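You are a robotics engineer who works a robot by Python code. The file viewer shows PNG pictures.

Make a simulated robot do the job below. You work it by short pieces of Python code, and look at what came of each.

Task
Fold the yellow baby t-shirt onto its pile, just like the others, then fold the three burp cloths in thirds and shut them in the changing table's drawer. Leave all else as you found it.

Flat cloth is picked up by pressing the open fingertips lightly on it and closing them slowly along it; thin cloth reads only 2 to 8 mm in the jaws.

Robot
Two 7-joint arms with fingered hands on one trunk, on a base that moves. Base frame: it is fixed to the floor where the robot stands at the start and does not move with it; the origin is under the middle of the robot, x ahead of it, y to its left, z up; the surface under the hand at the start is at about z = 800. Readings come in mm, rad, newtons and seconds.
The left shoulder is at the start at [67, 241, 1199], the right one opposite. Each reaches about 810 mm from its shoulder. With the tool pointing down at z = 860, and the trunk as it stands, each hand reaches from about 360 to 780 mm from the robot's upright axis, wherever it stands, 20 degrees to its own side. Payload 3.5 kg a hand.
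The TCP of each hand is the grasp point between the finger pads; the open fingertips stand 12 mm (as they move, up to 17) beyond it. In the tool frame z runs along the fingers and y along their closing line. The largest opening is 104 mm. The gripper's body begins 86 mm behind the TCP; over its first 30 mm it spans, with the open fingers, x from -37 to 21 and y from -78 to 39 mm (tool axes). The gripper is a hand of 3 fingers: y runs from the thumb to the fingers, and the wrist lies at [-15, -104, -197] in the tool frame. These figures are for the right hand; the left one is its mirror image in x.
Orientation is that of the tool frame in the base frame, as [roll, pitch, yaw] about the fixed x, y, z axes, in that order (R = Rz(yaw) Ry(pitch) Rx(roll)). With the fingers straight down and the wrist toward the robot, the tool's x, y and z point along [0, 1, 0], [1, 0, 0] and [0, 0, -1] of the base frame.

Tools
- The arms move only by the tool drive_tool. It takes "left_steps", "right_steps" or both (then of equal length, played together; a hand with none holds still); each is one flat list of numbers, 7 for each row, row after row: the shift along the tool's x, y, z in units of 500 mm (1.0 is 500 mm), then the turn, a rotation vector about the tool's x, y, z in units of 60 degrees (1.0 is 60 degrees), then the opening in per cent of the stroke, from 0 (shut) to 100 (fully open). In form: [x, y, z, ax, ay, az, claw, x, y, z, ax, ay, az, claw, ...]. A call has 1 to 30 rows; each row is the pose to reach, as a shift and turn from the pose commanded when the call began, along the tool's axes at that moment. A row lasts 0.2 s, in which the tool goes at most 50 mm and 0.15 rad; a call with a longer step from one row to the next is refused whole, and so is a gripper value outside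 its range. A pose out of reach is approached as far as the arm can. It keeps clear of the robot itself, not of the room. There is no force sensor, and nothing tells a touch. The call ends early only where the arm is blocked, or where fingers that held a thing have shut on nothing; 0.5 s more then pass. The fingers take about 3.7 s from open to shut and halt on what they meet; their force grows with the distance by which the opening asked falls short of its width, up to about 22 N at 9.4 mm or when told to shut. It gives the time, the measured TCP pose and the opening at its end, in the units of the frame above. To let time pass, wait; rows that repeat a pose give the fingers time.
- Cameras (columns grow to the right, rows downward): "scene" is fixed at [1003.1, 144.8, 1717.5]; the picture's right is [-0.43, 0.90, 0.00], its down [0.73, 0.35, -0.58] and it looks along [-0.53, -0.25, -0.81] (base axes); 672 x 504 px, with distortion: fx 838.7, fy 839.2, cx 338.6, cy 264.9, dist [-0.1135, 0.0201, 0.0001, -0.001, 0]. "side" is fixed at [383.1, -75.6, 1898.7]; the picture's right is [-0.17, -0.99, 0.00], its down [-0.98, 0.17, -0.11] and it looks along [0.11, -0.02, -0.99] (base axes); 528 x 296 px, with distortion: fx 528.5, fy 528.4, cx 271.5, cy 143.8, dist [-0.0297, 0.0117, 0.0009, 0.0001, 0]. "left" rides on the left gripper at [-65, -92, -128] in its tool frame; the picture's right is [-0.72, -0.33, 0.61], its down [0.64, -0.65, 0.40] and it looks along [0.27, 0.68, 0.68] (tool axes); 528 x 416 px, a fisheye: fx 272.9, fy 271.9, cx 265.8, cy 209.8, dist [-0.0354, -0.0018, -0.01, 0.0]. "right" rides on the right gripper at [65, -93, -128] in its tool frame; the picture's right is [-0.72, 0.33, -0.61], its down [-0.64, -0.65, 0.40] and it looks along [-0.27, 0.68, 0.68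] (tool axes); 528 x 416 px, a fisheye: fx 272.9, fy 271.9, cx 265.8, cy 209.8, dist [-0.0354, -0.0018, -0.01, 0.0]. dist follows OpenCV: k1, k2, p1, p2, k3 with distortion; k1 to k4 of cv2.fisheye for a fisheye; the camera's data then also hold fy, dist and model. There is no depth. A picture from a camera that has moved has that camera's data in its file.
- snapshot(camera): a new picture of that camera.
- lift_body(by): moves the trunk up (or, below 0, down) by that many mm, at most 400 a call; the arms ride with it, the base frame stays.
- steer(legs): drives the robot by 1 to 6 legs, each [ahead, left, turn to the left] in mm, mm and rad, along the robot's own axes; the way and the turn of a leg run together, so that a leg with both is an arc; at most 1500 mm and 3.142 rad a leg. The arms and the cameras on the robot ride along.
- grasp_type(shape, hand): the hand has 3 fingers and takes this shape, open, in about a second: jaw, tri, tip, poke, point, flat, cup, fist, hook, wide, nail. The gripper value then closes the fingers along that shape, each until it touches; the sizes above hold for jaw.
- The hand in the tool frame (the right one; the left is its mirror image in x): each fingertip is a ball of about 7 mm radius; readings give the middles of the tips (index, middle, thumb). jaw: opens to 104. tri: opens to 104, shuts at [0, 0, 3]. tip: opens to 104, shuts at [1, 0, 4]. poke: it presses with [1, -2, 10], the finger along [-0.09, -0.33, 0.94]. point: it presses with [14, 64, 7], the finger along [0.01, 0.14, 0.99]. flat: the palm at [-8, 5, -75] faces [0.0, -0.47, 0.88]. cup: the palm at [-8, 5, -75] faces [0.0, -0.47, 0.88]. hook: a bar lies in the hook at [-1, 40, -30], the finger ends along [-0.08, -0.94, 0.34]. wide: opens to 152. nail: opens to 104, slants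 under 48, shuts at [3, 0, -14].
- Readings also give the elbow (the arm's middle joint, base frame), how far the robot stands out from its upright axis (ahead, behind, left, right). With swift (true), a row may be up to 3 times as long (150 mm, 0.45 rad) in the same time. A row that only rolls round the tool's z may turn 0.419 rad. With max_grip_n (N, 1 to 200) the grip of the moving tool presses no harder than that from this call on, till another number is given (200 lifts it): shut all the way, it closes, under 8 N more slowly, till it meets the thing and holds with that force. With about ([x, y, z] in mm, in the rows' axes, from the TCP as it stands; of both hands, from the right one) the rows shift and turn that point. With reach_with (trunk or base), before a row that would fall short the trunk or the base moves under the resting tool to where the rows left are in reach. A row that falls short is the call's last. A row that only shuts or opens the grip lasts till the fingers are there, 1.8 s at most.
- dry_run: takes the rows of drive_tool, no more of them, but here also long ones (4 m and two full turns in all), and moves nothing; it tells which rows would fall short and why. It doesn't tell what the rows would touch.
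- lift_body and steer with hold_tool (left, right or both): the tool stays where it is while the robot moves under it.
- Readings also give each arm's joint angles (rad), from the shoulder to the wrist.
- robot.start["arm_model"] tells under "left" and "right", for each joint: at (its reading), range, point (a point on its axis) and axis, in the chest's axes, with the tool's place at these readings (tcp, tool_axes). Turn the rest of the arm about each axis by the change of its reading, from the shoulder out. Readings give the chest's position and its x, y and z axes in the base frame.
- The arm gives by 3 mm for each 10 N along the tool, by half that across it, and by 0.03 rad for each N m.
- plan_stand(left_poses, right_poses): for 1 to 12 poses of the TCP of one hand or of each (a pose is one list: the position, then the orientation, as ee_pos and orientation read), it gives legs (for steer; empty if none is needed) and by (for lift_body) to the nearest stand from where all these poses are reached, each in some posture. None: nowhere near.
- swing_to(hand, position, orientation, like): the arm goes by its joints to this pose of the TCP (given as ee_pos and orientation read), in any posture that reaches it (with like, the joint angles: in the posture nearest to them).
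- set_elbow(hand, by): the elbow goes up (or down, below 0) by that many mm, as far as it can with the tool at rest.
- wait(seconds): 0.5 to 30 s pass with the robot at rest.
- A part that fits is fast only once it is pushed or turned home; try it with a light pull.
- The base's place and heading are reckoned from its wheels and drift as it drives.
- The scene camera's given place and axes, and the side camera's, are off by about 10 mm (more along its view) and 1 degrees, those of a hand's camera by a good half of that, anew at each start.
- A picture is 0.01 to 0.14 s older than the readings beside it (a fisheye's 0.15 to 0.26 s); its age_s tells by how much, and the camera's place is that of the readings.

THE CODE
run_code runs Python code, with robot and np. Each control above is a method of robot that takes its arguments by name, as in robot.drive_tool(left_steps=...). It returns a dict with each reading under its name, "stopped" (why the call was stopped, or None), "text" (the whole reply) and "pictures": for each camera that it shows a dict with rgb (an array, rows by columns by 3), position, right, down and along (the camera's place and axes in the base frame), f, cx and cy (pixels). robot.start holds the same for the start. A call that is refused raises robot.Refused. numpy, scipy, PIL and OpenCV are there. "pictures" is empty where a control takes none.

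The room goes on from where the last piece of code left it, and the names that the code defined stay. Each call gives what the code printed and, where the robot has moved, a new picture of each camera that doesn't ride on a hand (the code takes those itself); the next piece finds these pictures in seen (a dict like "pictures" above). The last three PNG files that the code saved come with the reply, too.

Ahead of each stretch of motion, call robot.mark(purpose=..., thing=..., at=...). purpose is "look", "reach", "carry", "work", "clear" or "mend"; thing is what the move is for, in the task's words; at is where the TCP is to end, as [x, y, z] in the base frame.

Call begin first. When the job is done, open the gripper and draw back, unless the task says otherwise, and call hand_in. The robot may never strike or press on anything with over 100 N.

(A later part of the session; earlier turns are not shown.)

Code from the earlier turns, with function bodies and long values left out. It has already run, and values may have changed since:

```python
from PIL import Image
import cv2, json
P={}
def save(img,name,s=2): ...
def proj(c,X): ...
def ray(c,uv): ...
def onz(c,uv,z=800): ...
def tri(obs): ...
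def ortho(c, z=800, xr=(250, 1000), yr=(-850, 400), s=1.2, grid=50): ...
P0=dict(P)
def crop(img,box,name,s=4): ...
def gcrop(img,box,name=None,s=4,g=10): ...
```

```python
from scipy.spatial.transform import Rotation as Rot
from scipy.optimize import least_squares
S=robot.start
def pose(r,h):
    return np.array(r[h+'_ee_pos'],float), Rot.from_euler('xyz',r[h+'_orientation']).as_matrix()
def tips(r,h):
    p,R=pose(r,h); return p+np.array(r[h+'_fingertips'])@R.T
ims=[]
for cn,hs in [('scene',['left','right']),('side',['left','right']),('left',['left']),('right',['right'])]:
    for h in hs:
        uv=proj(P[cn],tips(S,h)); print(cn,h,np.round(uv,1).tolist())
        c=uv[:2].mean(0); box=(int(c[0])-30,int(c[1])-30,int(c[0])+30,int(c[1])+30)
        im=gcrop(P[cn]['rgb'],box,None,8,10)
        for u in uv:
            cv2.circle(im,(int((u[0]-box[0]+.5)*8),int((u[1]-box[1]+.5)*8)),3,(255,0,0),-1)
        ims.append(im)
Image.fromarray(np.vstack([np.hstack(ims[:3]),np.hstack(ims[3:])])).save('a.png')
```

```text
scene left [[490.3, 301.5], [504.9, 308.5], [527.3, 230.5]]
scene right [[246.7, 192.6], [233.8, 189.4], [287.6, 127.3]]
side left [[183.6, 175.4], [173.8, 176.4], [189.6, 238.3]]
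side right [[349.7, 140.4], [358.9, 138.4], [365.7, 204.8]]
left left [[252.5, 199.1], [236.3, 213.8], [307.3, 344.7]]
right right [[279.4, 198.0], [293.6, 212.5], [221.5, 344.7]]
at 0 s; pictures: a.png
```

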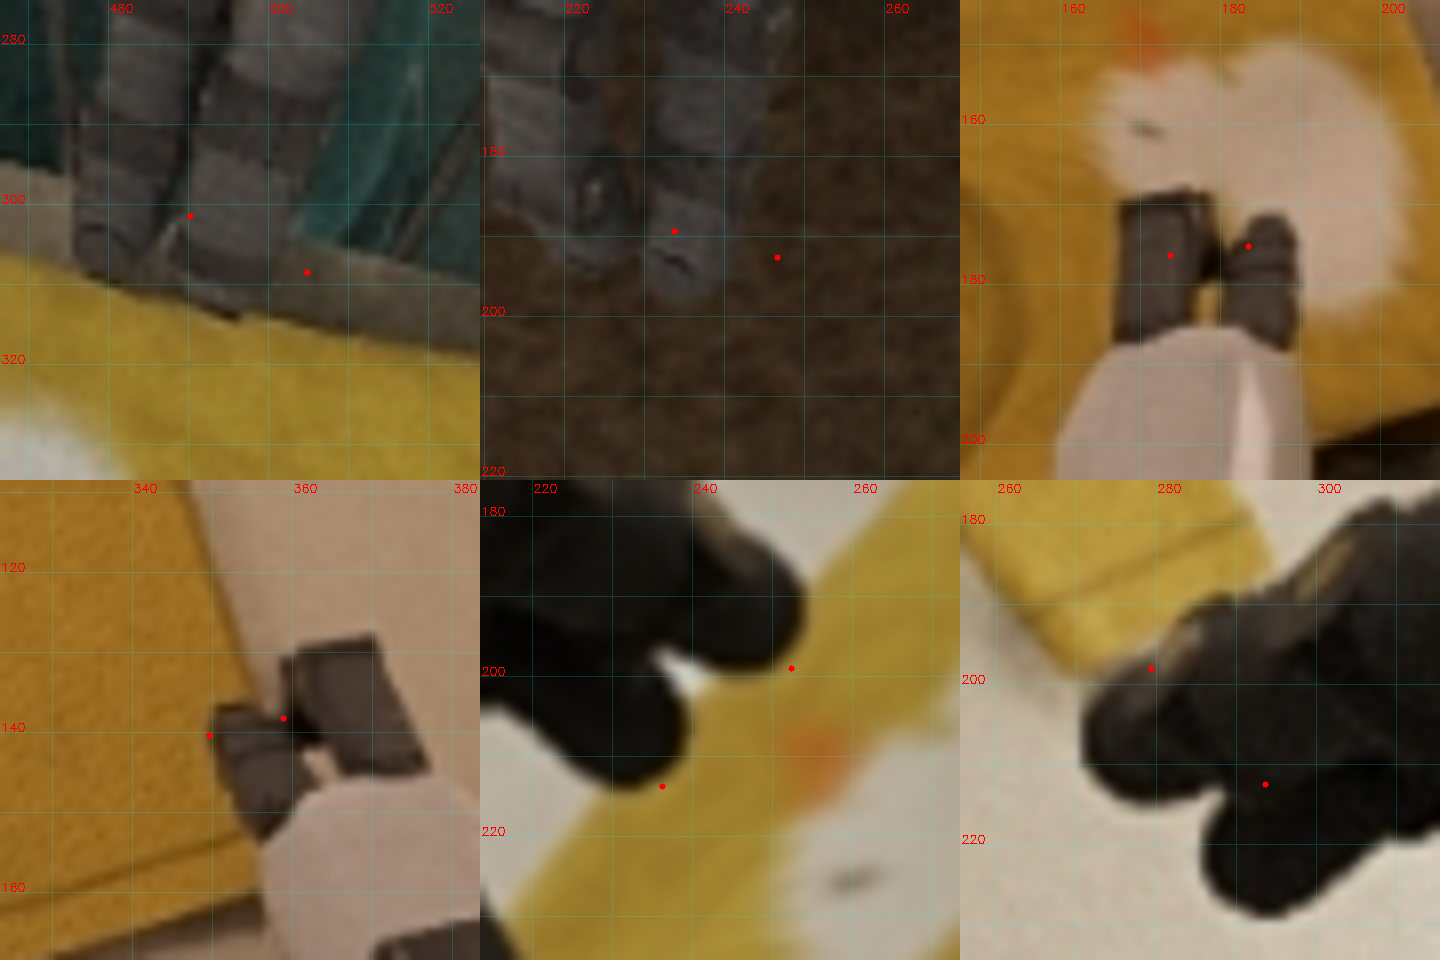

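```python
def o2px(cn,cr):
    return proj(P0[cn],[1000-cr[1]/1.2,400-cr[0]/1.2,800])
F={'eye':dict(scene=(650,392),side=(643,397),right=(638,399),left=(642,380)),
'hemL':dict(scene=(502,714),side=(498,718),right=(495,720),left=(491,706)),
'hemR':dict(scene=(825,672),right=(812,675),left=(819,660)),
'pitL':dict(scene=(467,470),side=(463,476),right=(459,478),left=(455,458)),
'pitR':dict(scene=(791,422),side=(782,427),right=(779,431),left=(785,415)),
'slR':dict(scene=(880,344),side=(870,346),left=(876,331)),
'slL':dict(side=(357,419),right=(354,424),left=(348,401)),
'neck':dict(scene=(608,350),side=(603,355),right=(598,356),left=(602,337)),
'tabFL':dict(scene=(130,785),side=(127,793),left=(112,779)),
'peye':dict(scene=(354,621),side=(339,597),right=(299,579),left=(318,546)),
'pbeak':dict(scene=(358,591),side=(344,568),right=(304,549),left=(322,513))}
OBS=[] # (picture, camname, key or 3d point, uv, sigma)
for k,d in F.items():
    for cn,cr in d.items(): OBS.append((P0[cn],cn,k,o2px(cn,cr),1.0))
tl,tr=tips(S,'left'),tips(S,'right')
for cn,X,uv,sg in [('scene',tl[0],(480.5,304),1.5),('scene',tl[1],(494,308.5),1.5),('scene',tr[0],(235,193),1.5),('scene',tr[1],(222.5,189),1.5),
  ('side',tl[0],(185.5,176),2),('side',tl[1],(175,176.5),2.5),('side',tr[0],(353.5,141),2),('side',tr[1],(362,139),2.5),
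  ('left',tl[0],(246,191.5),1.5),('left',tl[1],(231.5,206),1.5),('left',tl[2],(301.5,341),4),
  ('right',tr[0],(278.5,206.5),1.5),('right',tr[1],(294,221),1.5),('right',tr[2],(220,357),4)]:
    OBS.append((P0[cn],cn,X,np.array(uv,float),sg))
CN=['scene','side','left','right']
CORR={c:np.zeros(6) for c in CN}
def fix(c,cn,corr=None):
    if corr is None: corr=CORR[cn]
    R=np.array([c['right'],c['down'],c['along']]).T
    R2=R@Rot.from_rotvec(corr[3:]).as_matrix()
    d=dict(c); d['position']=c['position']+R@corr[:3]; d['right'],d['down'],d['along']=R2.T
    return d
def bundle(OBS,verbose=True):
    keys=sorted({o[2] for o in OBS if isinstance(o[2],str)})
    X0=[tri([(o[0],o[3]) for o in OBS if isinstance(o[2],str) and o[2]==k])[0] for k in keys]
    def res(x):
        C={c:x[6*i:6*i+6] for i,c in enumerate(CN)}; X=x[24:].reshape(-1,3); r=[]
        for pic,cn,k,uv,sg in OBS:
            pt=X[keys.index(k)] if isinstance(k,str) else k
            r.append((proj(fix(pic,cn,C[cn]),pt)-uv)/sg)
        for c in CN:
            s=1 if c in('scene','side') else 0.55
            r.append(C[c]/(np.array([7,7,12,0.012,0.012,0.012])*s))
        return np.concatenate(r)
    x0=np.r_[np.zeros(24),np.ravel(X0)]
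    so=least_squares(res,x0,loss='soft_l1',x_scale=np.r_[np.tile([1,1,1,.002,.002,.002],4),np.ones(len(x0)-24)])
    for i,c in enumerate(CN): CORR[c]=so.x[6*i:6*i+6]
    X=dict(zip(keys,so.x[24:].reshape(-1,3)))
    if verbose:
        print('cost',so.cost,len(so.fun))
        for c in CN: print(c,np.round(CORR[c][:3],1),np.round(np.degrees(CORR[c][3:]),2))
        for k in keys: print(k,np.round(X[k],1))
    return X,so
X,so=bundle(OBS)
print(np.round(so.fun[:2*len(OBS)].reshape(-1,2),1).tolist())
```

```text
cost 11.99908102709509 132
scene [ 7.4 -1.2  8.2] [-0.06  0.28  0.06]
side [-0.6 -0.7  3.6] [-0.07 -0.31  0.15]
left [ 3.9  5.1 -1.3] [-0.12  0.02 -0.46]
right [ 1.1 -7.   0.7] [-0.13 -0.19  0.1 ]
eye [ 667.7 -129.1  805.3]
hemL [403.2  -8.4 804.7]
hemR [ 439.5 -270.3  808.9]
neck [702.3 -95.6 805.2]
pbeak [521.9 112.9 837.6]
peye [498.7 115.9 838.3]
pitL [603.6  21.  804.3]
pitR [ 642.3 -245.2  804.3]
slL [650.8 108.5 802.8]
slR [ 707.5 -317.   807.1]
tabFL [341.8 300.3 800.5]
[[0.2, 0.1], [-0.1, 0.0], [0.2, 0.4], [-0.1, -0.2], [-1.3, -0.1], [-0.3, -0.2], [-0.9, 0.1], [-0.3, 0.1], [0.1, 0.1], [0.2, -0.3], [0.6, 0.0], [-0.2, 0.0], [-0.6, -0.2], [-0.7, -0.0], [0.3, -0.4], [0.3, 0.1], [0.5, 0.1], [0.2, 0.2], [-0.6, 0.1], [0.1, 0.3], [0.4, 0.4], [-0.2, -0.3], [-0.3, 0.1], [-0.1, 0.2], [0.1, -0.3], [-0.5, -0.2], [-0.3, 0.1], [-0.3, 0.3], [-0.6, 0.1], [-0.3, 0.1], [-0.1, -0.4], [-0.2, 0.6], [-0.1, 0.1], [0.3, 0.3], [0.3, -0.2], [-0.0, 0.2], [0.2, 0.0], [-0.1, 0.5], [0.6, -0.4], [0.5, 0.1], [0.3, -1.4], [1.1, 0.3], [0.2, -0.4], [-0.0, 0.1], [0.5, -0.3], [0.7, 0.0], [-0.1, -0.5], [0.2, -0.4], [1.0, 0.2], [0.1, 0.3], [-0.6, -1.4], [0.3, 0.0], [-0.5, -0.2], [0.3, -0.5]]
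at 0 s; pictures: none, as the robot has not moved
```

```python
C0={c:fix(P0[c],c) for c in CN}
# front edge points from the scene and side pictures
e=[onz(C0['scene'],o2px('scene',cr),800)[0] for cr in [(130,785),(700,709),(1000,667),(1270,628)]]+[onz(C0['side'],o2px('side',cr),800)[0] for cr in [(127,793),(600,728),(1000,672),(1245,638)]]
e=np.array(e); print(np.round(e,1))
pf=np.polyfit(e[:,1],e[:,0],1); YAW=np.arctan(-pf[0]); print(pf,np.degrees(YAW))
U=np.array([np.cos(YAW),np.sin(YAW),0]); V=np.array([-np.sin(YAW),np.cos(YAW),0]); Z=np.array([0,0,1.])
O=np.array([np.polyval(pf,300.3),300.3,0])
RT=np.array([U,V,Z]).T
def B(p): return O+np.asarray(p,float)@RT.T
def T(p): return (np.asarray(p,float)-O)@RT
for k in X: print(k,np.round(T(X[k]),1))
def tortho(c,z=802,ur=(-120,680),vr=(-1020,80),s=1.4,grid=50,name=None,gain=1.0):
    H=int((ur[1]-ur[0])*s); W=int((vr[1]-vr[0])*s)
    us=ur[1]-(np.arange(H))/s; vs=vr[1]-(np.arange(W))/s
    Xt=np.stack([np.repeat(us[:,None],W,1),np.repeat(vs[None],H,0),np.full((H,W),z)],-1)
    uv=proj(c,B(Xt)).astype(np.float32)
    im=cv2.remap(c['rgb'],uv[...,0],uv[...,1],cv2.INTER_CUBIC).copy()
    if gain!=1: im=np.clip(im*gain,0,255).astype(np.uint8)
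    if grid:
        ov=im.copy()
        xs=range(int(np.ceil(ur[0]/grid)*grid),int(ur[1])+1,grid); ys=range(int(np.ceil(vr[0]/grid)*grid),int(vr[1])+1,grid)
        for x in xs: r=int(round((ur[1]-x)*s)); cv2.line(ov,(0,r),(W,r),(0,255,255),1)
        for y in ys: r=int(round((vr[1]-y)*s)); cv2.line(ov,(r,0),(r,H),(0,255,255),1)
        im=cv2.addWeighted(ov,0.22,im,0.78,0)
        for x in xs: r=int(round((ur[1]-x)*s)); cv2.putText(im,str(x),(2,r-2),0,0.42,(255,0,0),1)
        for y in ys: r=int(round((vr[1]-y)*s)); cv2.putText(im,str(y),(r+2,12),0,0.42,(255,0,0),1)
    if name: Image.fromarray(im).save(name)
    return im
tortho(C0['side'],name='a.png',gain=1.3); tortho(C0['right'],name='b.png')
tortho(C0['scene'],z=836,ur=(-20,240),vr=(-320,-40),s=4,grid=20,name='c.png',gain=1.2);
```

```text
[[ 341.1  300.6  800. ]
 [ 403.4 -171.4  800. ]
 [ 437.8 -419.1  800. ]
 [ 469.7 -641.6  800. ]
 [ 340.9  300.4  800. ]
 [ 394.2  -93.3  800. ]
 [ 440.  -425.   800. ]
 [ 467.6 -627.6  800. ]]
[-1.36342190e-01  3.81563042e+02] 7.763959667055677
eye [ 266.  -469.6  805.3]
hemL [  20.3 -314.3  804.7]
hemR [  20.9 -578.7  808.9]
neck [ 304.9 -441.1  805.2]
pbeak [ 154.3 -210.1  837.6]
peye [ 131.7 -204.   838.3]
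pitL [ 222.8 -312.3  804.3]
pitR [ 225.2 -581.2  804.3]
slL [ 281.5 -232.   802.8]
slR [ 280.1 -661.2  807.1]
tabFL [ 1.200e+00 -2.000e-01  8.005e+02]
at 0 s; pictures: a.png, b.png, c.png
```

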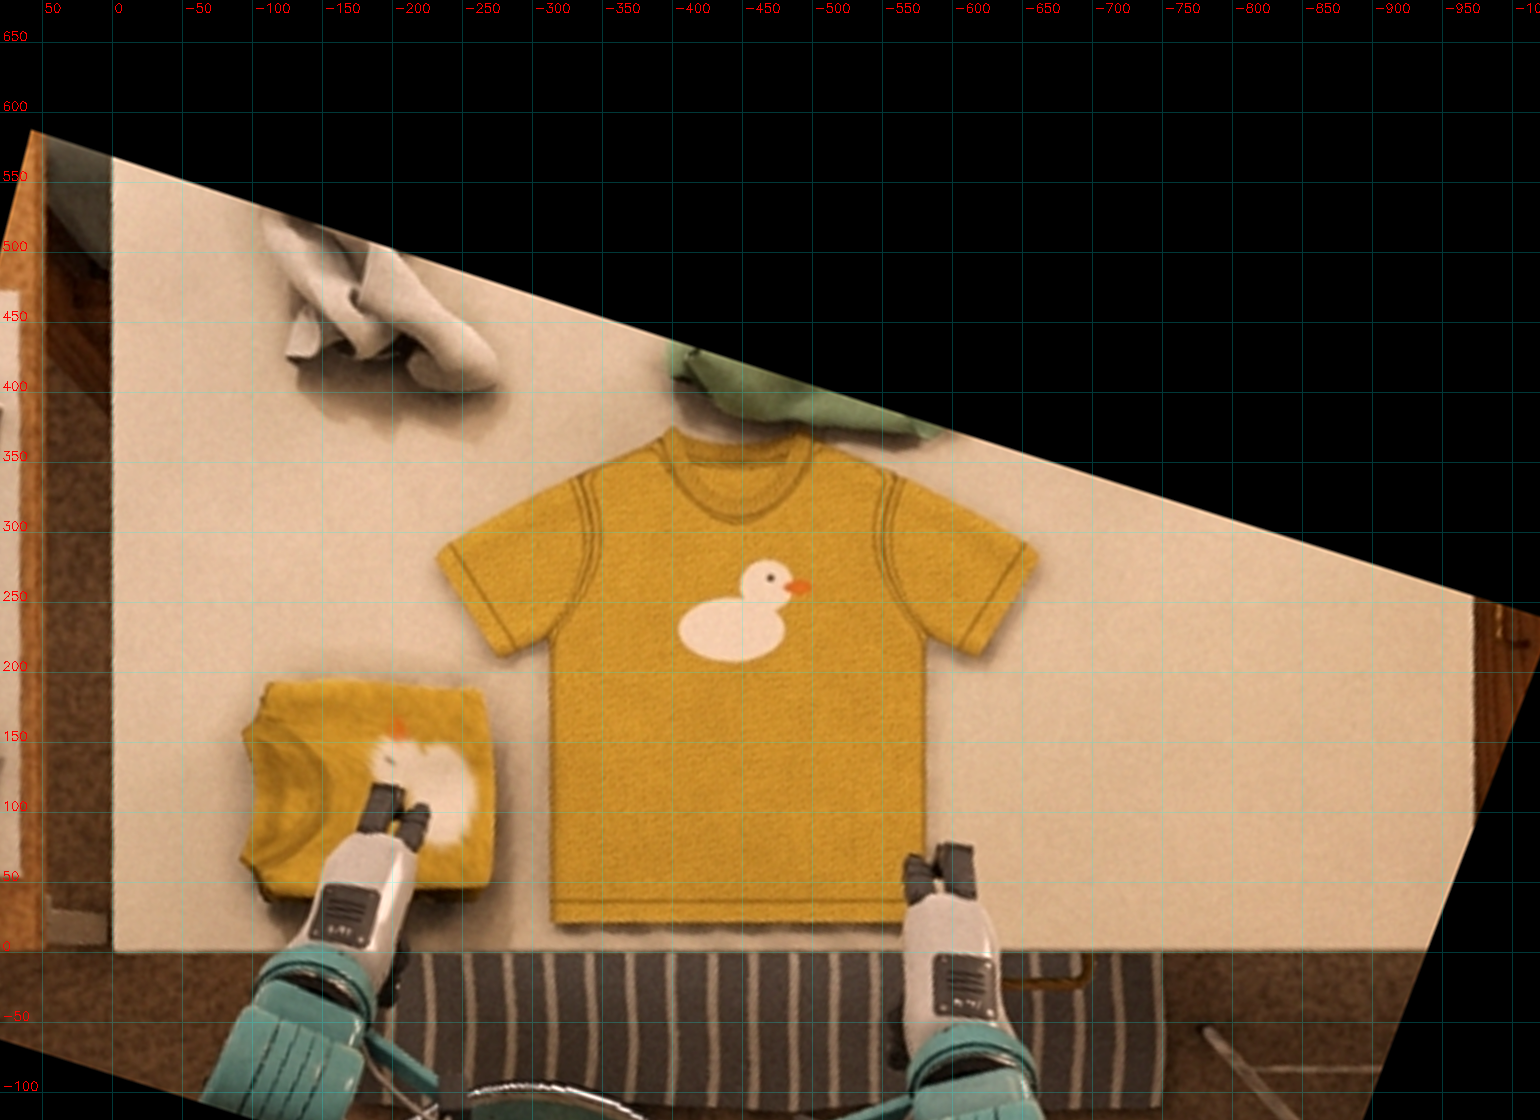

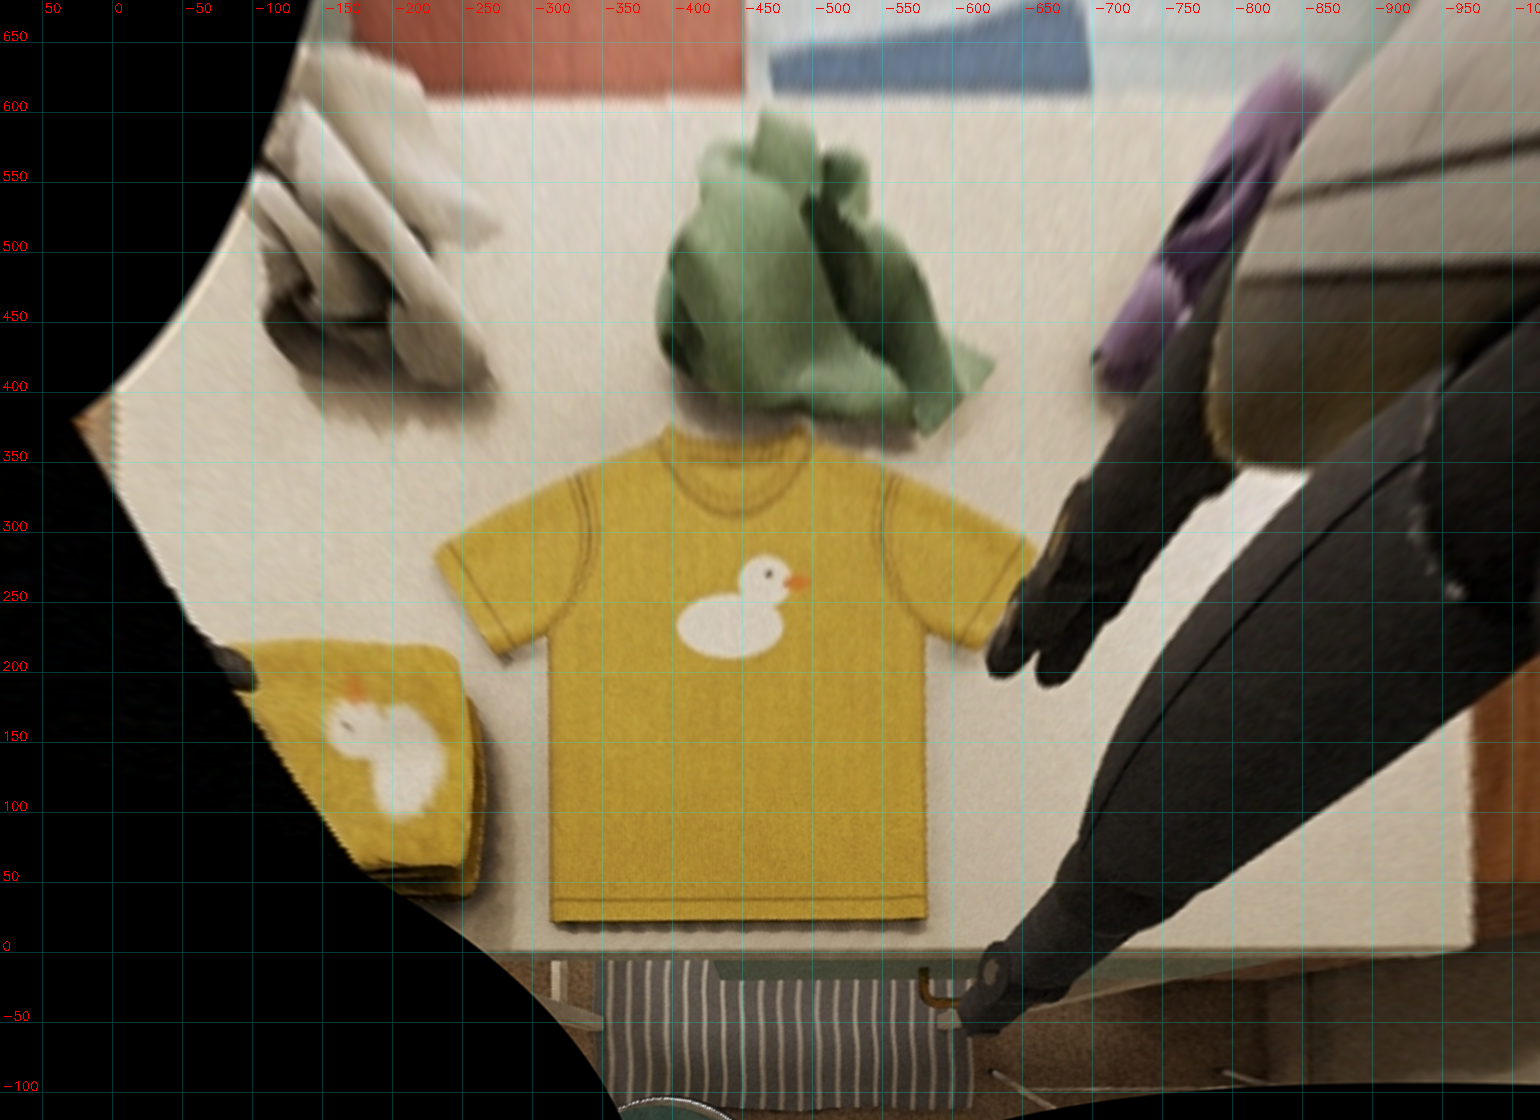

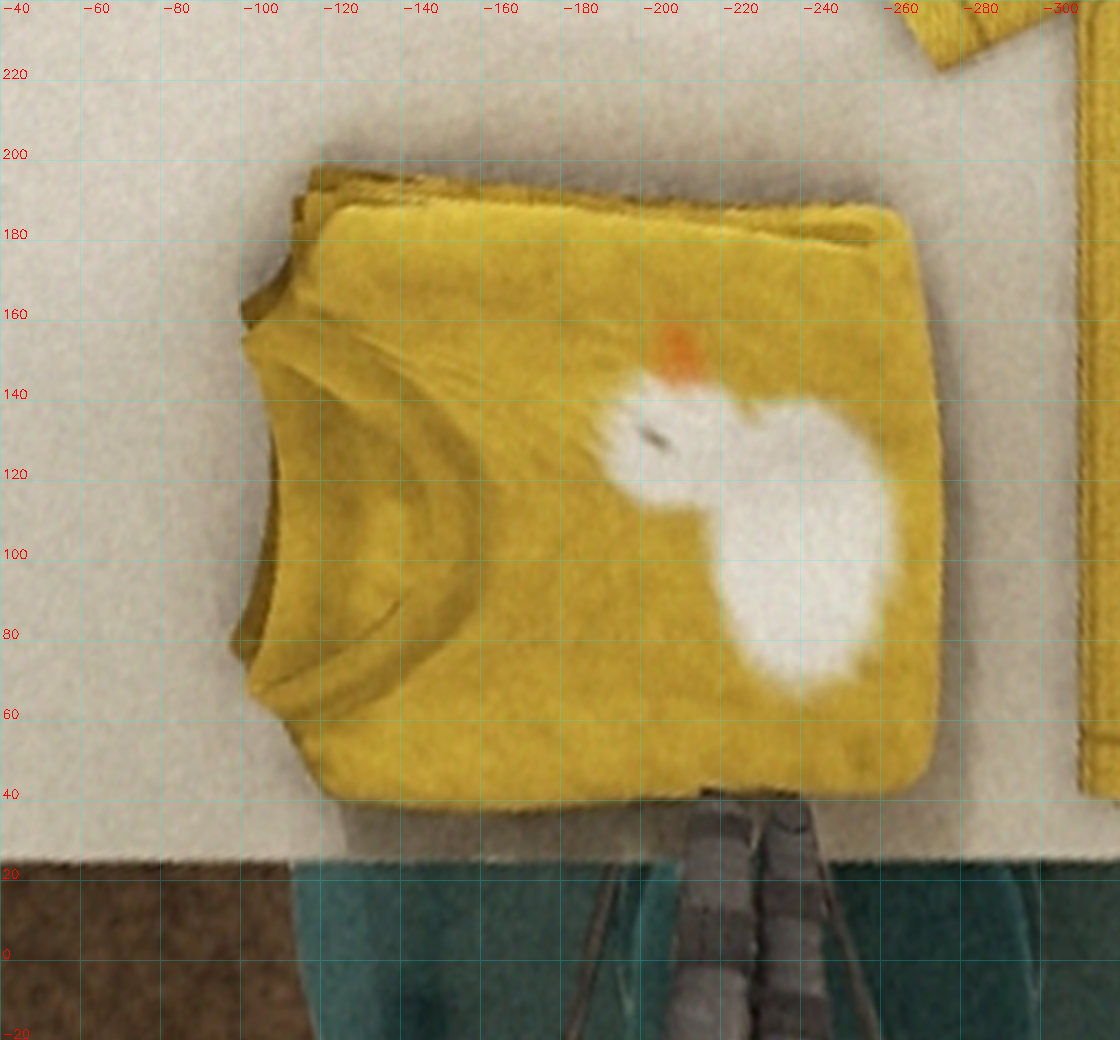

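```python
AM=robot.start['arm_model']
def rodr(a,t):
    K=np.array([[0,-a[2],a[1]],[a[2],0,-a[0]],[-a[1],a[0],0]]); return np.eye(3)+np.sin(t)*K+(1-np.cos(t))*K@K
for h in AM:
    for k in ['at','range','point','axis','tcp','tool_axes']: AM[h][k]=np.array(AM[h][k],float)
    AM[h]['axis']/=np.linalg.norm(AM[h]['axis'],axis=1,keepdims=True)
def fk(h,q):
    m=AM[h]; R=np.eye(3); t=np.zeros(3); pts=[]; axs=[]
    for i in range(7):
        p=R@m['point'][i]+t; a=R@m['axis'][i]; pts.append(p); axs.append(a)
        Q=rodr(a,q[i]-m['at'][i]); R=Q@R; t=Q@(t-p)+p
    return R@m['tcp']+t, R@m['tool_axes'].T, np.array(pts), np.array(axs)
def ik(h,p,R,chest,q0=None,it=80):
    cp,cR=chest; pl=cR.T@(p-cp); Rl=cR.T@R
    m=AM[h]; q=np.array(m['at'] if q0 is None else q0,float); lo,hi=m['range'].T; lo=lo+0.02; hi=hi-0.02
    for _ in range(it):
        x,Rx,pts,axs=fk(h,q)
        e=np.r_[(pl-x)/200,Rot.from_matrix(Rl@Rx.T).as_rotvec()]
        if np.linalg.norm(e)<1e-3: break
        J=np.r_[np.cross(axs,x-pts).T/200,axs.T]
        n=np.linalg.norm(e); e=e*min(1,0.4/n)
        w=np.ones(7)
        for _2 in range(3):
            Jw=J*w; dq=w*(Jw.T@np.linalg.solve(Jw@Jw.T+1e-3*np.eye(6),e))
            hit=((q+dq<lo)&(dq<0)&(q<=lo+1e-6))|((q+dq>hi)&(dq>0)&(q>=hi-1e-6))
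            if not hit.any(): break
            w[hit]=0
        q=np.clip(q+dq,lo,hi)
    x,Rx,pts,axs=fk(h,q)
    return q,np.linalg.norm(pl-x),np.linalg.norm(Rot.from_matrix(Rl@Rx.T).as_rotvec()),pts@cR.T+cp
R0=np.array([[0,1,0],[1,0,0],[0,0,-1.]]).T
def ori(psi=0,th=0,ph=0):
    return Rot.from_euler('ZYX',[YAW+np.radians(psi),-np.radians(th),np.radians(ph)]).as_matrix()@R0
def chest_at(u,v,hd=0,dz=0,pitch=7.5):
    Rz=Rot.from_euler('z',YAW+np.radians(hd)).as_matrix()
    return B([u,v,0])+Rz@np.array([45.3,0,1201.8+dz]), Rz@Rot.from_euler('y',np.radians(pitch)).as_matrix()
def test(ch,L):
    qq={'left':None,'right':None}; out=[]
    for name,h,p,o in L:
        q,ep,er,pts=ik(h,B(p),ori(*o),ch,qq[h])
        if ep>2 or er>0.02:
            q2,ep2,er2,pts2=ik(h,B(p),ori(*o),ch,None)
            if ep2<ep: q,ep,er,pts=q2,ep2,er2,pts2
        qq[h]=q
        out.append((name,h[0],round(ep),round(er,2),np.round(q,1).tolist(),np.round(T(pts[3])).tolist()))
    return out
v0=-540
L=[('sh','left',(325,-337,812),(0,0)),('sh','right',(325,-557,812),(0,0)),
('up','left',(350,v0+110,1160),(0,50)),('up','right',(350,v0-110,1160),(0,50)),
('lay','left',(45,v0+110,815),(0,0)),('lay','right',(45,v0-110,815),(0,0)),
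('sR0','left',(135,v0-185,812),(-70,0)),('sR0','right',(345,v0-120,812),(70,0)),
('sR1','left',(135,v0+45,815),(-90,0)),('sR1','right',(345,v0-20,815),(70,0)),
('sL0','right',(135,v0+185,812),(70,0)),('sL0','left',(345,v0+120,812),(-70,0)),
('hem','left',(345,v0+60,812),(-30,0)),('hem','right',(345,v0-60,812),(30,0)),
('op','left',(35,v0+60,812),(-30,0)),('op','right',(35,v0-60,812),(30,0)),
('pile','left',(55,-125,860),(50,0)),('pile','right',(170,-125,860),(110,0))]
print(T([0,0,0]))
for st in [(-378,-500,0,0),(-330,-500,0,50),(-300,-500,0,100)]:
    print(st)
    for o in test(chest_at(*st),L): print('  ',o)
# wall behind, rack feet (on the floor)
print(np.round(T(onz(C0['scene'],[(300,152),(400,177),(660,235),(171,209),(256,158)],0))))
```

```text
[-378.06525879 -251.53206971    0.        ]
(-378, -500, 0, 0)
   ('sh', 'l', 0, np.float64(0.0), [1.1, -0.0, -0.2, 0.6, 0.0, -0.9, 0.2], [-54.0, -280.0, 1043.0])
   ('sh', 'r', 13, np.float64(0.01), [1.2, -0.2, -0.7, 0.5, 0.2, -0.9, 0.6], [-46.0, -676.0, 1070.0])
   ('up', 'l', 0, np.float64(0.0), [1.0, -0.1, -0.4, 1.5, -0.4, -0.9, 0.5], [-64.0, -311.0, 1035.0])
   ('up', 'r', 0, np.float64(0.0), [1.1, 0.3, -0.6, 1.6, -0.1, -1.0, 0.7], [-54.0, -813.0, 1059.0])
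   ('lay', 'l', 0, np.float64(0.0), [0.1, -0.1, -0.5, 2.0, -0.3, -1.5, 0.4], [-284.0, -292.0, 899.0])
   ('lay', 'r', 0, np.float64(0.0), [0.4, 0.5, -0.7, 2.2, 0.1, -1.5, 0.9], [-230.0, -875.0, 941.0])
   ('sR0', 'l', 46, np.float64(0.11), [1.2, -0.4, -1.3, 0.5, 1.1, -0.8, -0.4], [-73.0, -397.0, 1075.0])
   ('sR0', 'r', 144, np.float64(0.2), [0.9, -0.0, 0.0, 1.3, 0.5, -1.6, -1.1], [-90.0, -732.0, 994.0])
   ('sR1', 'l', 0, np.float64(0.0), [1.1, 0.3, -1.2, 1.2, 1.5, -1.0, -0.9], [-56.0, -204.0, 1049.0])
   ('sR1', 'r', 43, np.float64(0.78), [1.2, -0.3, -0.7, 0.1, 2.8, 0.1, -3.0], [-56.0, -639.0, 1074.0])
   ('sL0', 'r', 0, np.float64(0.0), [0.9, -0.2, -0.9, 0.9, 0.8, -1.1, -0.5], [-89.0, -651.0, 1016.0])
   ('sL0', 'l', 195, np.float64(0.46), [1.5, -0.1, 0.4, 0.4, 0.3, -1.0, -1.3], [-14.0, -270.0, 1153.0])
   ('hem', 'l', 48, np.float64(0.04), [1.1, -0.3, 0.1, 0.5, -0.0, -0.9, -0.4], [-52.0, -340.0, 1068.0])
   ('hem', 'r', 139, np.float64(0.14), [1.0, -0.4, 0.9, 1.1, -0.3, -1.2, -1.0], [-79.0, -650.0, 1030.0])
   ('op', 'l', 0, np.float64(0.0), [0.0, -0.4, -0.3, 2.0, -0.2, -1.4, -0.4], [-311.0, -379.0, 921.0])
   ('op', 'r', 0, np.float64(0.0), [0.0, -0.4, -0.0, 2.1, -0.0, -1.5, -0.6], [-310.0, -634.0, 915.0])
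   ('pile', 'l', 0, np.float64(0.0), [0.4, -0.3, 0.4, 2.1, -0.6, -1.5, 0.2], [-223.0, -336.0, 920.0])
   ('pile', 'r', 136, np.float64(0.36), [1.4, -0.4, -1.7, 0.6, 2.1, -0.6, -1.0], [-55.0, -602.0, 1122.0])
(-330, -500, 0, 50)
   ('sh', 'l', 0, np.float64(0.0), [0.8, -0.0, -0.3, 0.9, 0.0, -1.0, 0.3], [-53.0, -268.0, 1033.0])
   ('sh', 'r', 0, np.float64(0.0), [1.0, -0.1, -0.6, 0.7, -0.0, -0.9, 0.6], [-29.0, -685.0, 1068.0])
   ('up', 'l', 0, np.float64(0.0), [0.8, -0.1, -0.4, 1.7, -0.5, -1.0, 0.5], [-58.0, -306.0, 1032.0])
   ('up', 'r', 0, np.float64(0.0), [0.9, 0.2, -0.5, 1.8, -0.2, -1.0, 0.6], [-50.0, -801.0, 1044.0])
   ('lay', 'l', 0, np.float64(0.0), [-0.0, -0.0, -0.6, 2.1, -0.4, -1.3, 0.5], [-295.0, -278.0, 948.0])
   ('lay', 'r', 0, np.float64(0.0), [0.0, 0.4, -0.6, 2.2, -0.1, -1.4, 0.7], [-266.0, -848.0, 966.0])
   ('sR0', 'l', 4, np.float64(0.01), [1.1, -0.4, -1.6, 0.6, 1.2, -0.6, -0.2], [-38.0, -398.0, 1104.0])
   ('sR0', 'r', 139, np.float64(0.36), [1.4, 0.1, 0.7, 0.1, 0.1, -0.9, -1.6], [27.0, -796.0, 1189.0])
   ('sR1', 'l', 0, np.float64(0.0), [1.2, 0.4, -1.6, 1.3, 1.6, -0.7, -0.8], [-9.0, -181.0, 1108.0])
   ('sR1', 'r', 121, np.float64(0.14), [1.7, -0.3, 2.5, 0.9, -1.6, -1.0, -1.9], [25.0, -657.0, 1225.0])
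   ('sL0', 'r', 0, np.float64(0.0), [0.8, -0.2, -0.9, 1.1, 0.7, -1.0, -0.4], [-71.0, -668.0, 1028.0])
   ('sL0', 'l', 114, np.float64(0.27), [1.1, -0.1, 0.3, 0.7, 0.3, -1.2, -1.3], [3.0, -296.0, 1113.0])
   ('hem', 'l', 59, np.float64(0.16), [1.3, -0.2, 0.7, 0.1, -0.6, -0.5, -0.4], [16.0, -311.0, 1149.0])
   ('hem', 'r', 1, np.float64(0.0), [1.2, -0.1, -0.6, 0.2, 0.8, -0.6, -0.5], [8.0, -701.0, 1125.0])
   ('op', 'l', 0, np.float64(0.0), [0.1, 0.2, -0.7, 2.0, -0.0, -1.3, 0.2], [-250.0, -231.0, 948.0])
   ('op', 'r', 0, np.float64(0.0), [0.1, 0.4, -0.6, 2.1, 0.2, -1.2, 0.2], [-259.0, -844.0, 964.0])
   ('pile', 'l', 0, np.float64(0.0), [-0.0, 0.2, 0.1, 2.2, -0.2, -1.6, 0.8], [-284.0, -189.0, 955.0])
   ('pile', 'r', 194, np.float64(0.6), [1.4, -0.4, -1.5, 0.5, 1.6, -0.6, -0.9], [-6.0, -602.0, 1176.0])
(-300, -500, 0, 100)
   ('sh', 'l', 0, np.float64(0.0), [0.7, 0.0, -0.3, 0.9, -0.0, -0.9, 0.3], [-48.0, -263.0, 1061.0])
   ('sh', 'r', 0, np.float64(0.0), [0.9, -0.1, -0.6, 0.7, -0.1, -0.8, 0.7], [-21.0, -687.0, 1091.0])
   ('up', 'l', 0, np.float64(0.0), [0.6, -0.1, -0.4, 1.8, -0.5, -0.9, 0.5], [-70.0, -302.0, 1049.0])
   ('up', 'r', 0, np.float64(0.0), [0.7, 0.3, -0.5, 1.9, -0.3, -1.0, 0.7], [-60.0, -808.0, 1061.0])
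   ('lay', 'l', 0, np.float64(0.0), [-0.2, 0.0, -0.6, 2.0, -0.5, -1.1, 0.6], [-300.0, -272.0, 1004.0])
   ('lay', 'r', 0, np.float64(0.0), [-0.1, 0.4, -0.6, 2.1, -0.2, -1.2, 0.8], [-271.0, -848.0, 1018.0])
   ('sR0', 'l', 22, np.float64(0.04), [1.1, -0.4, -1.8, 0.6, 1.3, -0.5, -0.2], [-22.0, -398.0, 1134.0])
   ('sR0', 'r', 183, np.float64(0.42), [1.3, 0.2, 1.1, 0.1, -0.3, -0.8, -1.6], [36.0, -830.0, 1198.0])
   ('sR1', 'l', 0, np.float64(0.0), [1.3, 0.3, -2.0, 1.3, 1.9, -0.5, -0.9], [31.0, -193.0, 1171.0])
   ('sR1', 'r', 180, np.float64(0.42), [1.4, -0.2, -0.1, 0.1, 0.8, -0.8, -1.6], [57.0, -689.0, 1238.0])
   ('sL0', 'r', 0, np.float64(0.0), [0.7, -0.2, -1.0, 1.0, 0.6, -0.9, -0.4], [-62.0, -670.0, 1061.0])
   ('sL0', 'l', 145, np.float64(0.25), [1.3, -0.1, 0.2, 0.3, 0.4, -1.0, -1.4], [51.0, -276.0, 1202.0])
   ('hem', 'l', 34, np.float64(0.05), [1.2, -0.2, -1.8, 0.2, 1.9, -0.4, -0.3], [12.0, -338.0, 1142.0])
   ('hem', 'r', 0, np.float64(0.0), [1.0, -0.0, -0.7, 0.4, 0.8, -0.6, -0.4], [14.0, -718.0, 1128.0])
   ('op', 'l', 0, np.float64(0.0), [0.0, 0.2, -0.8, 1.9, -0.1, -1.1, 0.3], [-247.0, -218.0, 999.0])
   ('op', 'r', 0, np.float64(0.0), [0.3, 0.7, -1.1, 2.0, 0.0, -1.0, 0.8], [-169.0, -912.0, 1058.0])
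   ('pile', 'l', 0, np.float64(0.0), [-0.2, 0.2, 0.1, 2.1, -0.2, -1.4, 0.9], [-300.0, -183.0, 1013.0])
   ('pile', 'r', 387, np.float64(1.01), [0.9, -0.4, -1.3, 0.3, 1.4, -1.4, -0.7], [-45.0, -603.0, 1107.0])
[[ -876.  -820.     0.]
 [ -872.  -530.    -0.]
 [ -889.   174.     0.]
 [ -580. -1078.    -0.]
 [ -818.  -928.     0.]]
at 0 s; pictures: none, as the robot has not moved
```

```python
def ik2(h,p,R,ch,q0=None):
    m=AM[h]; lo,hi=m['range'].T; cp,cR=ch; pl=cR.T@(p-cp); Rl=cR.T@R
    best=None
    starts=[m['at'],np.array([.7,.3,-.6,1.2,0,-1,.5]),np.array([.9,.1,-1.2,1.0,1,-1,-.5])]
    if q0 is not None: starts=[q0]+starts
    for s in starts:
        def f(q):
            x,Rx,_,_=fk(h,q); return np.r_[(pl-x),200*Rot.from_matrix(Rl@Rx.T).as_rotvec(),0.3*(q[1]-0.4)]
        so=least_squares(f,np.clip(s,lo+.03,hi-.03),bounds=(lo+.02,hi-.02),max_nfev=40)
        e=np.linalg.norm(so.fun[:6])
        if best is None or e<best[0]: best=(e,so.x)
        if e<1: break
    return best[1],best[0],fk(h,best[1])[2]@cR.T+cp
def segd(a,b,c,d):
    s=np.linspace(0,1,12)[:,None]; A=a+(b-a)*s; C=c+(d-c)*s
    return np.linalg.norm(A[:,None]-C[None],axis=2).min()
def test2(ch,L):
    for name,pl,ol,pr,orr in L:
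        txt=name; segs={}
        for h,p,o in [('left',pl,ol),('right',pr,orr)]:
            if p is None: continue
            q,e,pts=ik2(h,B(p),ori(*o),ch); segs[h]=[pts[1],pts[3],pts[5],B(p)]
            txt+=' | %s e%.0f %s el%s'%(h[0],e,np.round(q,1).tolist(),np.round(T(pts[3])).astype(int).tolist())
        if len(segs)==2:
            a,b=segs['left'],segs['right']; txt+=' gap %.0f'%min(segd(a[i],a[i+1],b[j],b[j+1]) for i in range(3) for j in range(3))
        print(txt)
v0=-545
L=[('sh',(325,-337,812),(0,0),(325,-557,812),(0,0)),
('up',(310,v0+110,1160),(0,45),(310,v0-110,1160),(0,45)),
('lay',(0,v0+110,815),(0,0),(0,v0-110,815),(0,0)),
('sR0',(85,v0-180,812),(-60,0),(300,v0-120,812),(65,0)),
('sR1',(85,v0+40,815),(-90,0),(300,v0-25,815),(65,0)),
('sL0',(300,v0+120,812),(-65,0),(85,v0+180,812),(60,0)),
('sL1',(300,v0+25,812),(-65,0),(85,v0-40,812),(90,0)),
('hem',(300,v0+55,812),(-30,0),(300,v0-55,812),(30,0)),
('hem1',(-5,v0+55,812),(-30,0),(-5,v0-55,812),(30,0)),
('op',None,None,(-10,v0,812),(0,30))]
for st in [(-340,-540,0,0),(-310,-540,0,0)]:
    print(st); test2(chest_at(*st),L)
```

```text
(-340, -540, 0, 0)
sh | l e0 [0.9, 0.1, -0.3, 1.0, 0.2, -1.1, 0.2] el[-54, -270, 994] | r e0 [1.3, -0.1, -1.4, 0.6, 0.6, -0.9, 1.0] el[0, -727, 1083] gap 220
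up | l e0 [0.9, -0.0, -0.4, 1.9, -0.3, -1.3, 0.4] el[-44, -323, 1004] | r e0 [1.0, 0.1, -0.5, 1.9, -0.2, -1.3, 0.5] el[-34, -803, 1017] gap 220
lay | l e0 [0.1, 0.4, -0.8, 2.3, -0.2, -1.6, 0.8] el[-260, -211, 910] | r e0 [0.1, 0.4, -0.8, 2.4, -0.2, -1.6, 0.8] el[-263, -878, 913] gap 220
sR0 | l e0 [0.6, -0.3, -0.8, 1.3, 0.2, -1.2, -0.2] el[-131, -416, 959] | r e0 [1.2, 0.1, -0.8, 0.5, 1.3, -1.1, -1.1] el[0, -803, 1073] gap 170
sR1 | l e0 [0.6, 0.3, -0.7, 1.7, 1.0, -1.4, -0.8] el[-114, -230, 952] | r e2 [1.3, -0.1, -0.7, 0.2, 1.2, -1.0, -1.1] el[6, -724, 1102] gap 225
sL0 | l e0 [1.2, 0.1, -0.7, 0.5, 1.2, -1.1, -1.1] el[-1, -287, 1070] | r e0 [1.1, -0.1, -1.5, 1.3, 0.7, -1.0, 0.4] el[-28, -732, 1031] gap 169
sL1 | l e4 [1.3, -0.1, -1.1, 0.2, 1.6, -0.9, -1.1] el[5, -361, 1101] | r e0 [0.7, 0.4, -0.8, 1.7, 1.1, -1.3, -0.8] el[-102, -879, 970] gap 225
hem | l e0 [0.9, 0.0, -0.6, 1.0, 0.5, -1.0, -0.1] el[-39, -311, 1010] | r e0 [1.1, 0.2, -0.9, 1.0, 0.7, -0.9, 0.1] el[-24, -805, 1030] gap 110
hem1 | l e0 [0.1, 0.3, -0.7, 2.3, 0.0, -1.4, 0.3] el[-262, -233, 904] | r e0 [0.1, 0.3, -0.7, 2.3, 0.0, -1.4, 0.3] el[-261, -860, 907] gap 110
op | r e0 [-0.0, 0.2, -1.1, 2.0, -1.1, -1.3, 1.2] el[-317, -812, 901]
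(-310, -540, 0, 0)
sh | l e0 [0.7, 0.2, -0.3, 1.3, 0.2, -1.2, 0.3] el[-50, -260, 971] | r e0 [1.2, 0.0, -1.2, 0.9, 0.4, -1.1, 1.0] el[18, -761, 1050] gap 220
up | l e0 [0.9, -0.1, -0.4, 2.0, -0.3, -1.3, 0.3] el[-25, -326, 992] | r e0 [0.9, 0.2, -0.5, 2.0, -0.2, -1.4, 0.6] el[-9, -817, 1012] gap 220
lay | l e0 [0.1, 0.4, -0.9, 2.4, -0.3, -1.6, 0.9] el[-249, -202, 912] | r e0 [0.0, 0.4, -0.8, 2.4, -0.3, -1.6, 0.8] el[-262, -879, 913] gap 220
sR0 | l e0 [0.5, -0.3, -0.9, 1.4, 0.2, -1.3, -0.1] el[-121, -412, 946] | r e0 [1.0, 0.3, -0.7, 0.9, 1.2, -1.1, -0.9] el[0, -838, 1030] gap 176
sR1 | l e0 [0.5, 0.3, -0.7, 1.8, 1.0, -1.5, -0.8] el[-106, -225, 941] | r e0 [1.1, 0.1, -0.9, 0.8, 1.2, -1.0, -0.8] el[19, -789, 1050] gap 225
sL0 | l e0 [1.0, 0.2, -0.5, 0.9, 1.0, -1.2, -1.0] el[-4, -265, 1019] | r e0 [1.0, -0.1, -1.4, 1.5, 0.6, -1.1, 0.4] el[-16, -736, 1005] gap 165
sL1 | l e0 [1.2, 0.1, -1.1, 0.7, 1.3, -0.9, -0.7] el[23, -295, 1058] | r e0 [0.6, 0.4, -0.8, 1.8, 1.1, -1.4, -0.7] el[-95, -883, 956] gap 225
hem | l e0 [0.8, 0.1, -0.6, 1.2, 0.4, -1.1, 0.0] el[-29, -294, 986] | r e0 [0.9, 0.2, -0.7, 1.2, 0.5, -1.1, 0.1] el[-22, -810, 996] gap 110
hem1 | l e0 [0.0, 0.3, -0.8, 2.4, -0.1, -1.4, 0.3] el[-257, -228, 905] | r e0 [0.0, 0.3, -0.7, 2.4, -0.0, -1.4, 0.3] el[-261, -860, 907] gap 110
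op | r e0 [-0.1, 0.2, -1.2, 2.1, -1.2, -1.2, 1.2] el[-316, -813, 907]
at 0 s; pictures: none, as the robot has not moved
```

```python
from scipy.interpolate import PchipInterpolator
from scipy.spatial.transform import Slerp
H=['left','right']
ST={'r':robot.start}; CMD={}; OPN={'left':104.,'right':104.}
def sync(hs=H):
    for h in hs: CMD[h]=pose(ST['r'],h)
sync()
DRIFT={'R':np.eye(3),'t':np.zeros(3)}   # true = R*told + t
def told(p,R=None):
    q=DRIFT['R'].T@(np.asarray(p,float)-DRIFT['t'])
    return q if R is None else (q,DRIFT['R'].T@R)
def true(p,R=None):
    q=np.asarray(p,float)@DRIFT['R'].T+DRIFT['t']
    return q if R is None else (q,DRIFT['R']@R)
def ang(R):
    a=Rot.from_matrix(R@R0.T).as_euler('ZYX'); return np.array([np.degrees(a[0]-YAW),-np.degrees(a[1]),np.degrees(a[2])])
def show(r=None,j=False):
    r=r or ST['r']
    print('t',r['time_s'],'stopped',r['stopped'],'base',r['robot x, y, heading'],'chest',r['chest position'])
    for h in H:
        p,R=pose(r,h); pt,Rt=true(p,R)
        print(' ',h,np.round(T(pt),1),np.round(ang(Rt),1),'open',r[h+'_opening'],'err',np.round((p-CMD[h][0])@RT,1),'tipz',np.round(tips(r,h)[:,2],1),'elb',np.round(T(true(r[h+'_elbow']))))
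        if j: print('     q',r[h+'_joint angles'],r[h+'_fingertips'])
def W(p,o=None,g=None):
    return (np.array(p,float),o,g)
def dense(wl=None,wr=None,v=40,w=0.12,nmin=1,ease=True,n=None):
    D={h:x for h,x in zip(H,[wl,wr]) if x}
    K={}
    for h,wp in D.items():
        ps=[CMD[h][0]]; Rs=[CMD[h][1]]; gs=[OPN[h]]
        for p,o,g in wp:
            ps.append(told(B(p))); Rs.append(Rs[-1] if o is None else DRIFT['R'].T@(o if isinstance(o,np.ndarray) and o.shape==(3,3) else ori(*o))); gs.append(gs[-1] if g is None else g)
        K[h]=(np.array(ps),Rs,np.array(gs,float))
    m=len(next(iter(D.values())))
    vs=np.broadcast_to(v,m)
    dur=np.zeros(m)
    for ps,Rs,gs in K.values():
        for i in range(m):
            dur[i]=max(dur[i],np.linalg.norm(ps[i+1]-ps[i])/vs[i],Rot.from_matrix(Rs[i].T@Rs[i+1]).magnitude()/w,abs(gs[i+1]-gs[i])/5.6,0.05)
    tt=np.r_[0,np.cumsum(dur)]
    N=n or max(nmin,int(np.ceil(tt[-1]+(1.0 if ease else 0))))
    while True:
        k=np.arange(1,N+1,dtype=float)
        if ease and N>=4:
            sp=np.minimum(1,np.minimum(k,N+1-k)/2.0); s=np.cumsum(sp)/sp.sum()*tt[-1]
        else: s=k/N*tt[-1]
        s=np.minimum(s,tt[-1]); out={}; ok=True
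        for h,(ps,Rs,gs) in K.items():
            pp=PchipInterpolator(tt,ps)(s); RR=Slerp(tt,Rot.from_matrix(Rs))(s); gg=np.interp(s,tt,gs)
            out[h]=list(zip(pp,RR.as_matrix(),gg))
            allp=np.vstack([ps[0],pp]); allR=Rot.from_matrix(np.concatenate([[Rs[0]],RR.as_matrix()]))
            if np.linalg.norm(np.diff(allp,axis=0),axis=1).max()>49 or (allR[:-1].inv()*allR[1:]).magnitude().max()>0.147: ok=False
        if ok: return out
        N+=1
def torows(h,seq):
    p0,R0_=CMD[h]; rows=[]
    for p,R,g in seq:
        rows+=list(R0_.T@(p-p0)/500)+list(Rot.from_matrix(R0_.T@R).as_rotvec()/(np.pi/3))+[float(np.clip(g/104*100,0,100))]
    return [float(x) for x in rows]
def play(D,dry=False,quiet=False,**kw):
    N=len(next(iter(D.values())))
    if dry:
        idx=np.unique(np.round(np.linspace(0,N-1,min(N,30))).astype(int))
        r=robot.dry_run(**{h+'_steps':torows(h,[s[i] for i in idx]) for h,s in D.items()}); print(N,'rows:',r['text']); return r
    nc=int(np.ceil(N/30)); cuts=np.round(np.linspace(0,N,nc+1)).astype(int)
    for a,b in zip(cuts[:-1],cuts[1:]):
        r=robot.drive_tool(**{h+'_steps':torows(h,s[a:b]) for h,s in D.items()},**kw); ST['r']=r
        for h,s in D.items(): CMD[h]=(s[b-1][0],s[b-1][1]); OPN[h]=s[b-1][2]
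        if r['stopped']:
            print('STOPPED',r['text']); show(r); sync(); return r
    if not quiet: show(r)
    return r
def go(wl=None,wr=None,dry=False,v=40,w=0.12,n=None,ease=True,quiet=False,**kw):
    return play(dense(wl,wr,v=v,w=w,n=n,ease=ease),dry=dry,quiet=quiet,**kw)
def mark(purpose,thing,at):
    robot.mark(purpose=purpose,thing=thing,at=[float(x) for x in told(B(at))])
def snap(cn):
    c=fix(robot.snapshot(camera=cn)['pictures'][cn],cn)
    if cn in H:
        c['position']=true(c['position'])
        for k in ['right','down','along']: c[k]=DRIFT['R']@c[k]
    return c
def base_leg(u,v,hd):
    x,y,a=ST['r']['robot x, y, heading']; g=told(B([u,v,0]))[:2]-[x,y]
    dyaw=np.arctan2(DRIFT['R'][1,0],DRIFT['R'][0,0])
    d=np.array([[np.cos(a),np.sin(a)],[-np.sin(a),np.cos(a)]])@g; t=YAW+np.radians(hd)-dyaw-a
    if abs(t)>1e-4:
        Vm=np.array([[np.sin(t),-(1-np.cos(t))],[1-np.cos(t),np.sin(t)]])/t; d=np.linalg.solve(Vm,d)
    return [float(d[0]),float(d[1]),float(t)]
def steer_to(u,v,hd=0,**kw):
    leg=base_leg(u,v,hd); r=robot.steer(legs=[leg],**kw); ST['r']=r; sync(); print(np.round(leg,3)); show(r)
    x,y,a=r['robot x, y, heading']; print('stand',np.round(T(true([x,y,0])),1),np.degrees(a-YAW)); return r
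mark('reach','yellow baby t-shirt',(325,-557,840))
r=steer_to(-318,-530,0)
print(r['text'])
```

```text
[ 7.76600e+01 -2.72709e+02  1.40000e-01]
t 2.2 stopped None base [98.5, -263.9, 0.141] chest [146.9, -257.8, 1201.7]
  left [  86.2 -440.8  922.1] [0.3 0.  0. ] open 103.7 err [0. 0. 0.] tipz [918.9 918.  920.2] elb [-169. -319.  909.]
  right [  94.5 -763.1  963.6] [0.3 0.  0. ] open 103.5 err [0. 0. 0.] tipz [961.3 959.5 960.8] elb [-144. -894.  944.]
stand [-316.1 -526.3    0. ] 0.3147452442889297
time_s: 2.2
left_ee_pos: [485.6, -124.8, 922.1]
left_orientation: [-3.142, 0.0, 1.712]
left_opening: 103.7
left_shape: jaw
left_fingertips: [[-7.2, 57.4, 3.2], [11.1, 58.6, 4.1], [-0.5, -58.4, 1.9]]
left_joint angles: [0.318, -0.063, -0.564, 2.335, -0.312, -1.95, 0.377]
left_elbow: [216.0, -39.0, 909.0]
right_ee_pos: [537.3, -443.0, 963.6]
right_orientation: [-3.142, 0.0, 1.712]
right_opening: 103.5
right_shape: jaw
right_fingertips: [[6.5, 58.4, 2.3], [-10.7, 59.3, 4.1], [0.0, -58.9, 2.8]]
right_joint angles: [0.408, 0.454, -0.148, 2.494, 0.396, -2.002, 0.492]
right_elbow: [319.0, -605.0, 944.0]
trunk travel left (down, up): [-296.0, 458.0]
robot x, y, heading: [98.5, -263.9, 0.141]
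stands out: [480.0, 240.0, 300.0, 430.0]
chest position: [146.9, -257.8, 1201.7]
chest axes: [[0.9816, 0.1394, -0.1308], [-0.1405, 0.9901, 0.0003], [0.1296, 0.0181, 0.9914]]
at 2 s; pictures: scene, side
```

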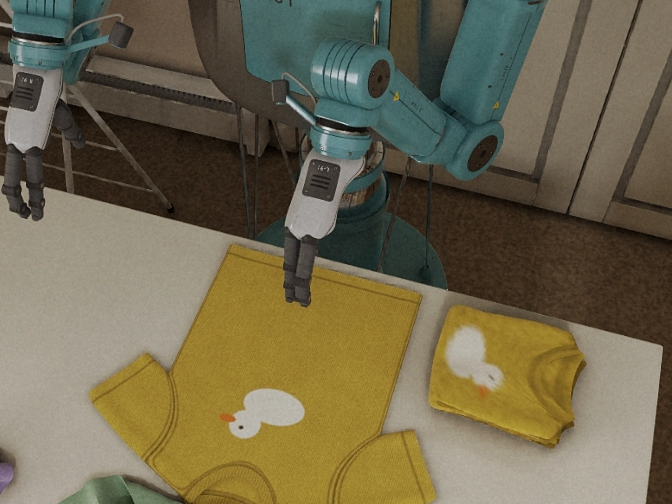

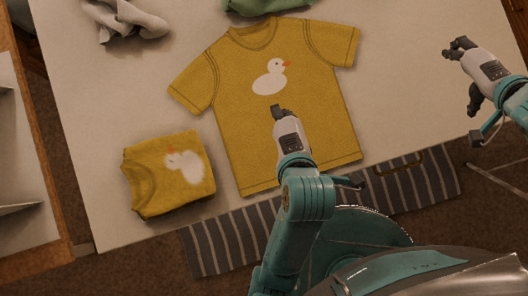

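```python
C1={c:snap(c) for c in CN}
a=tortho(C1['left'],z=804,s=1.2); b=tortho(C1['right'],z=804,s=1.2)
Image.fromarray(a).save('a.png'); Image.fromarray(b).save('b.png')
Image.fromarray(np.hstack([C1['left']['rgb'],C1['right']['rgb']])).resize((1584,624),Image.LANCZOS).save('c.png')
```

```text
at 2 s; pictures: a.png, b.png, c.png
```

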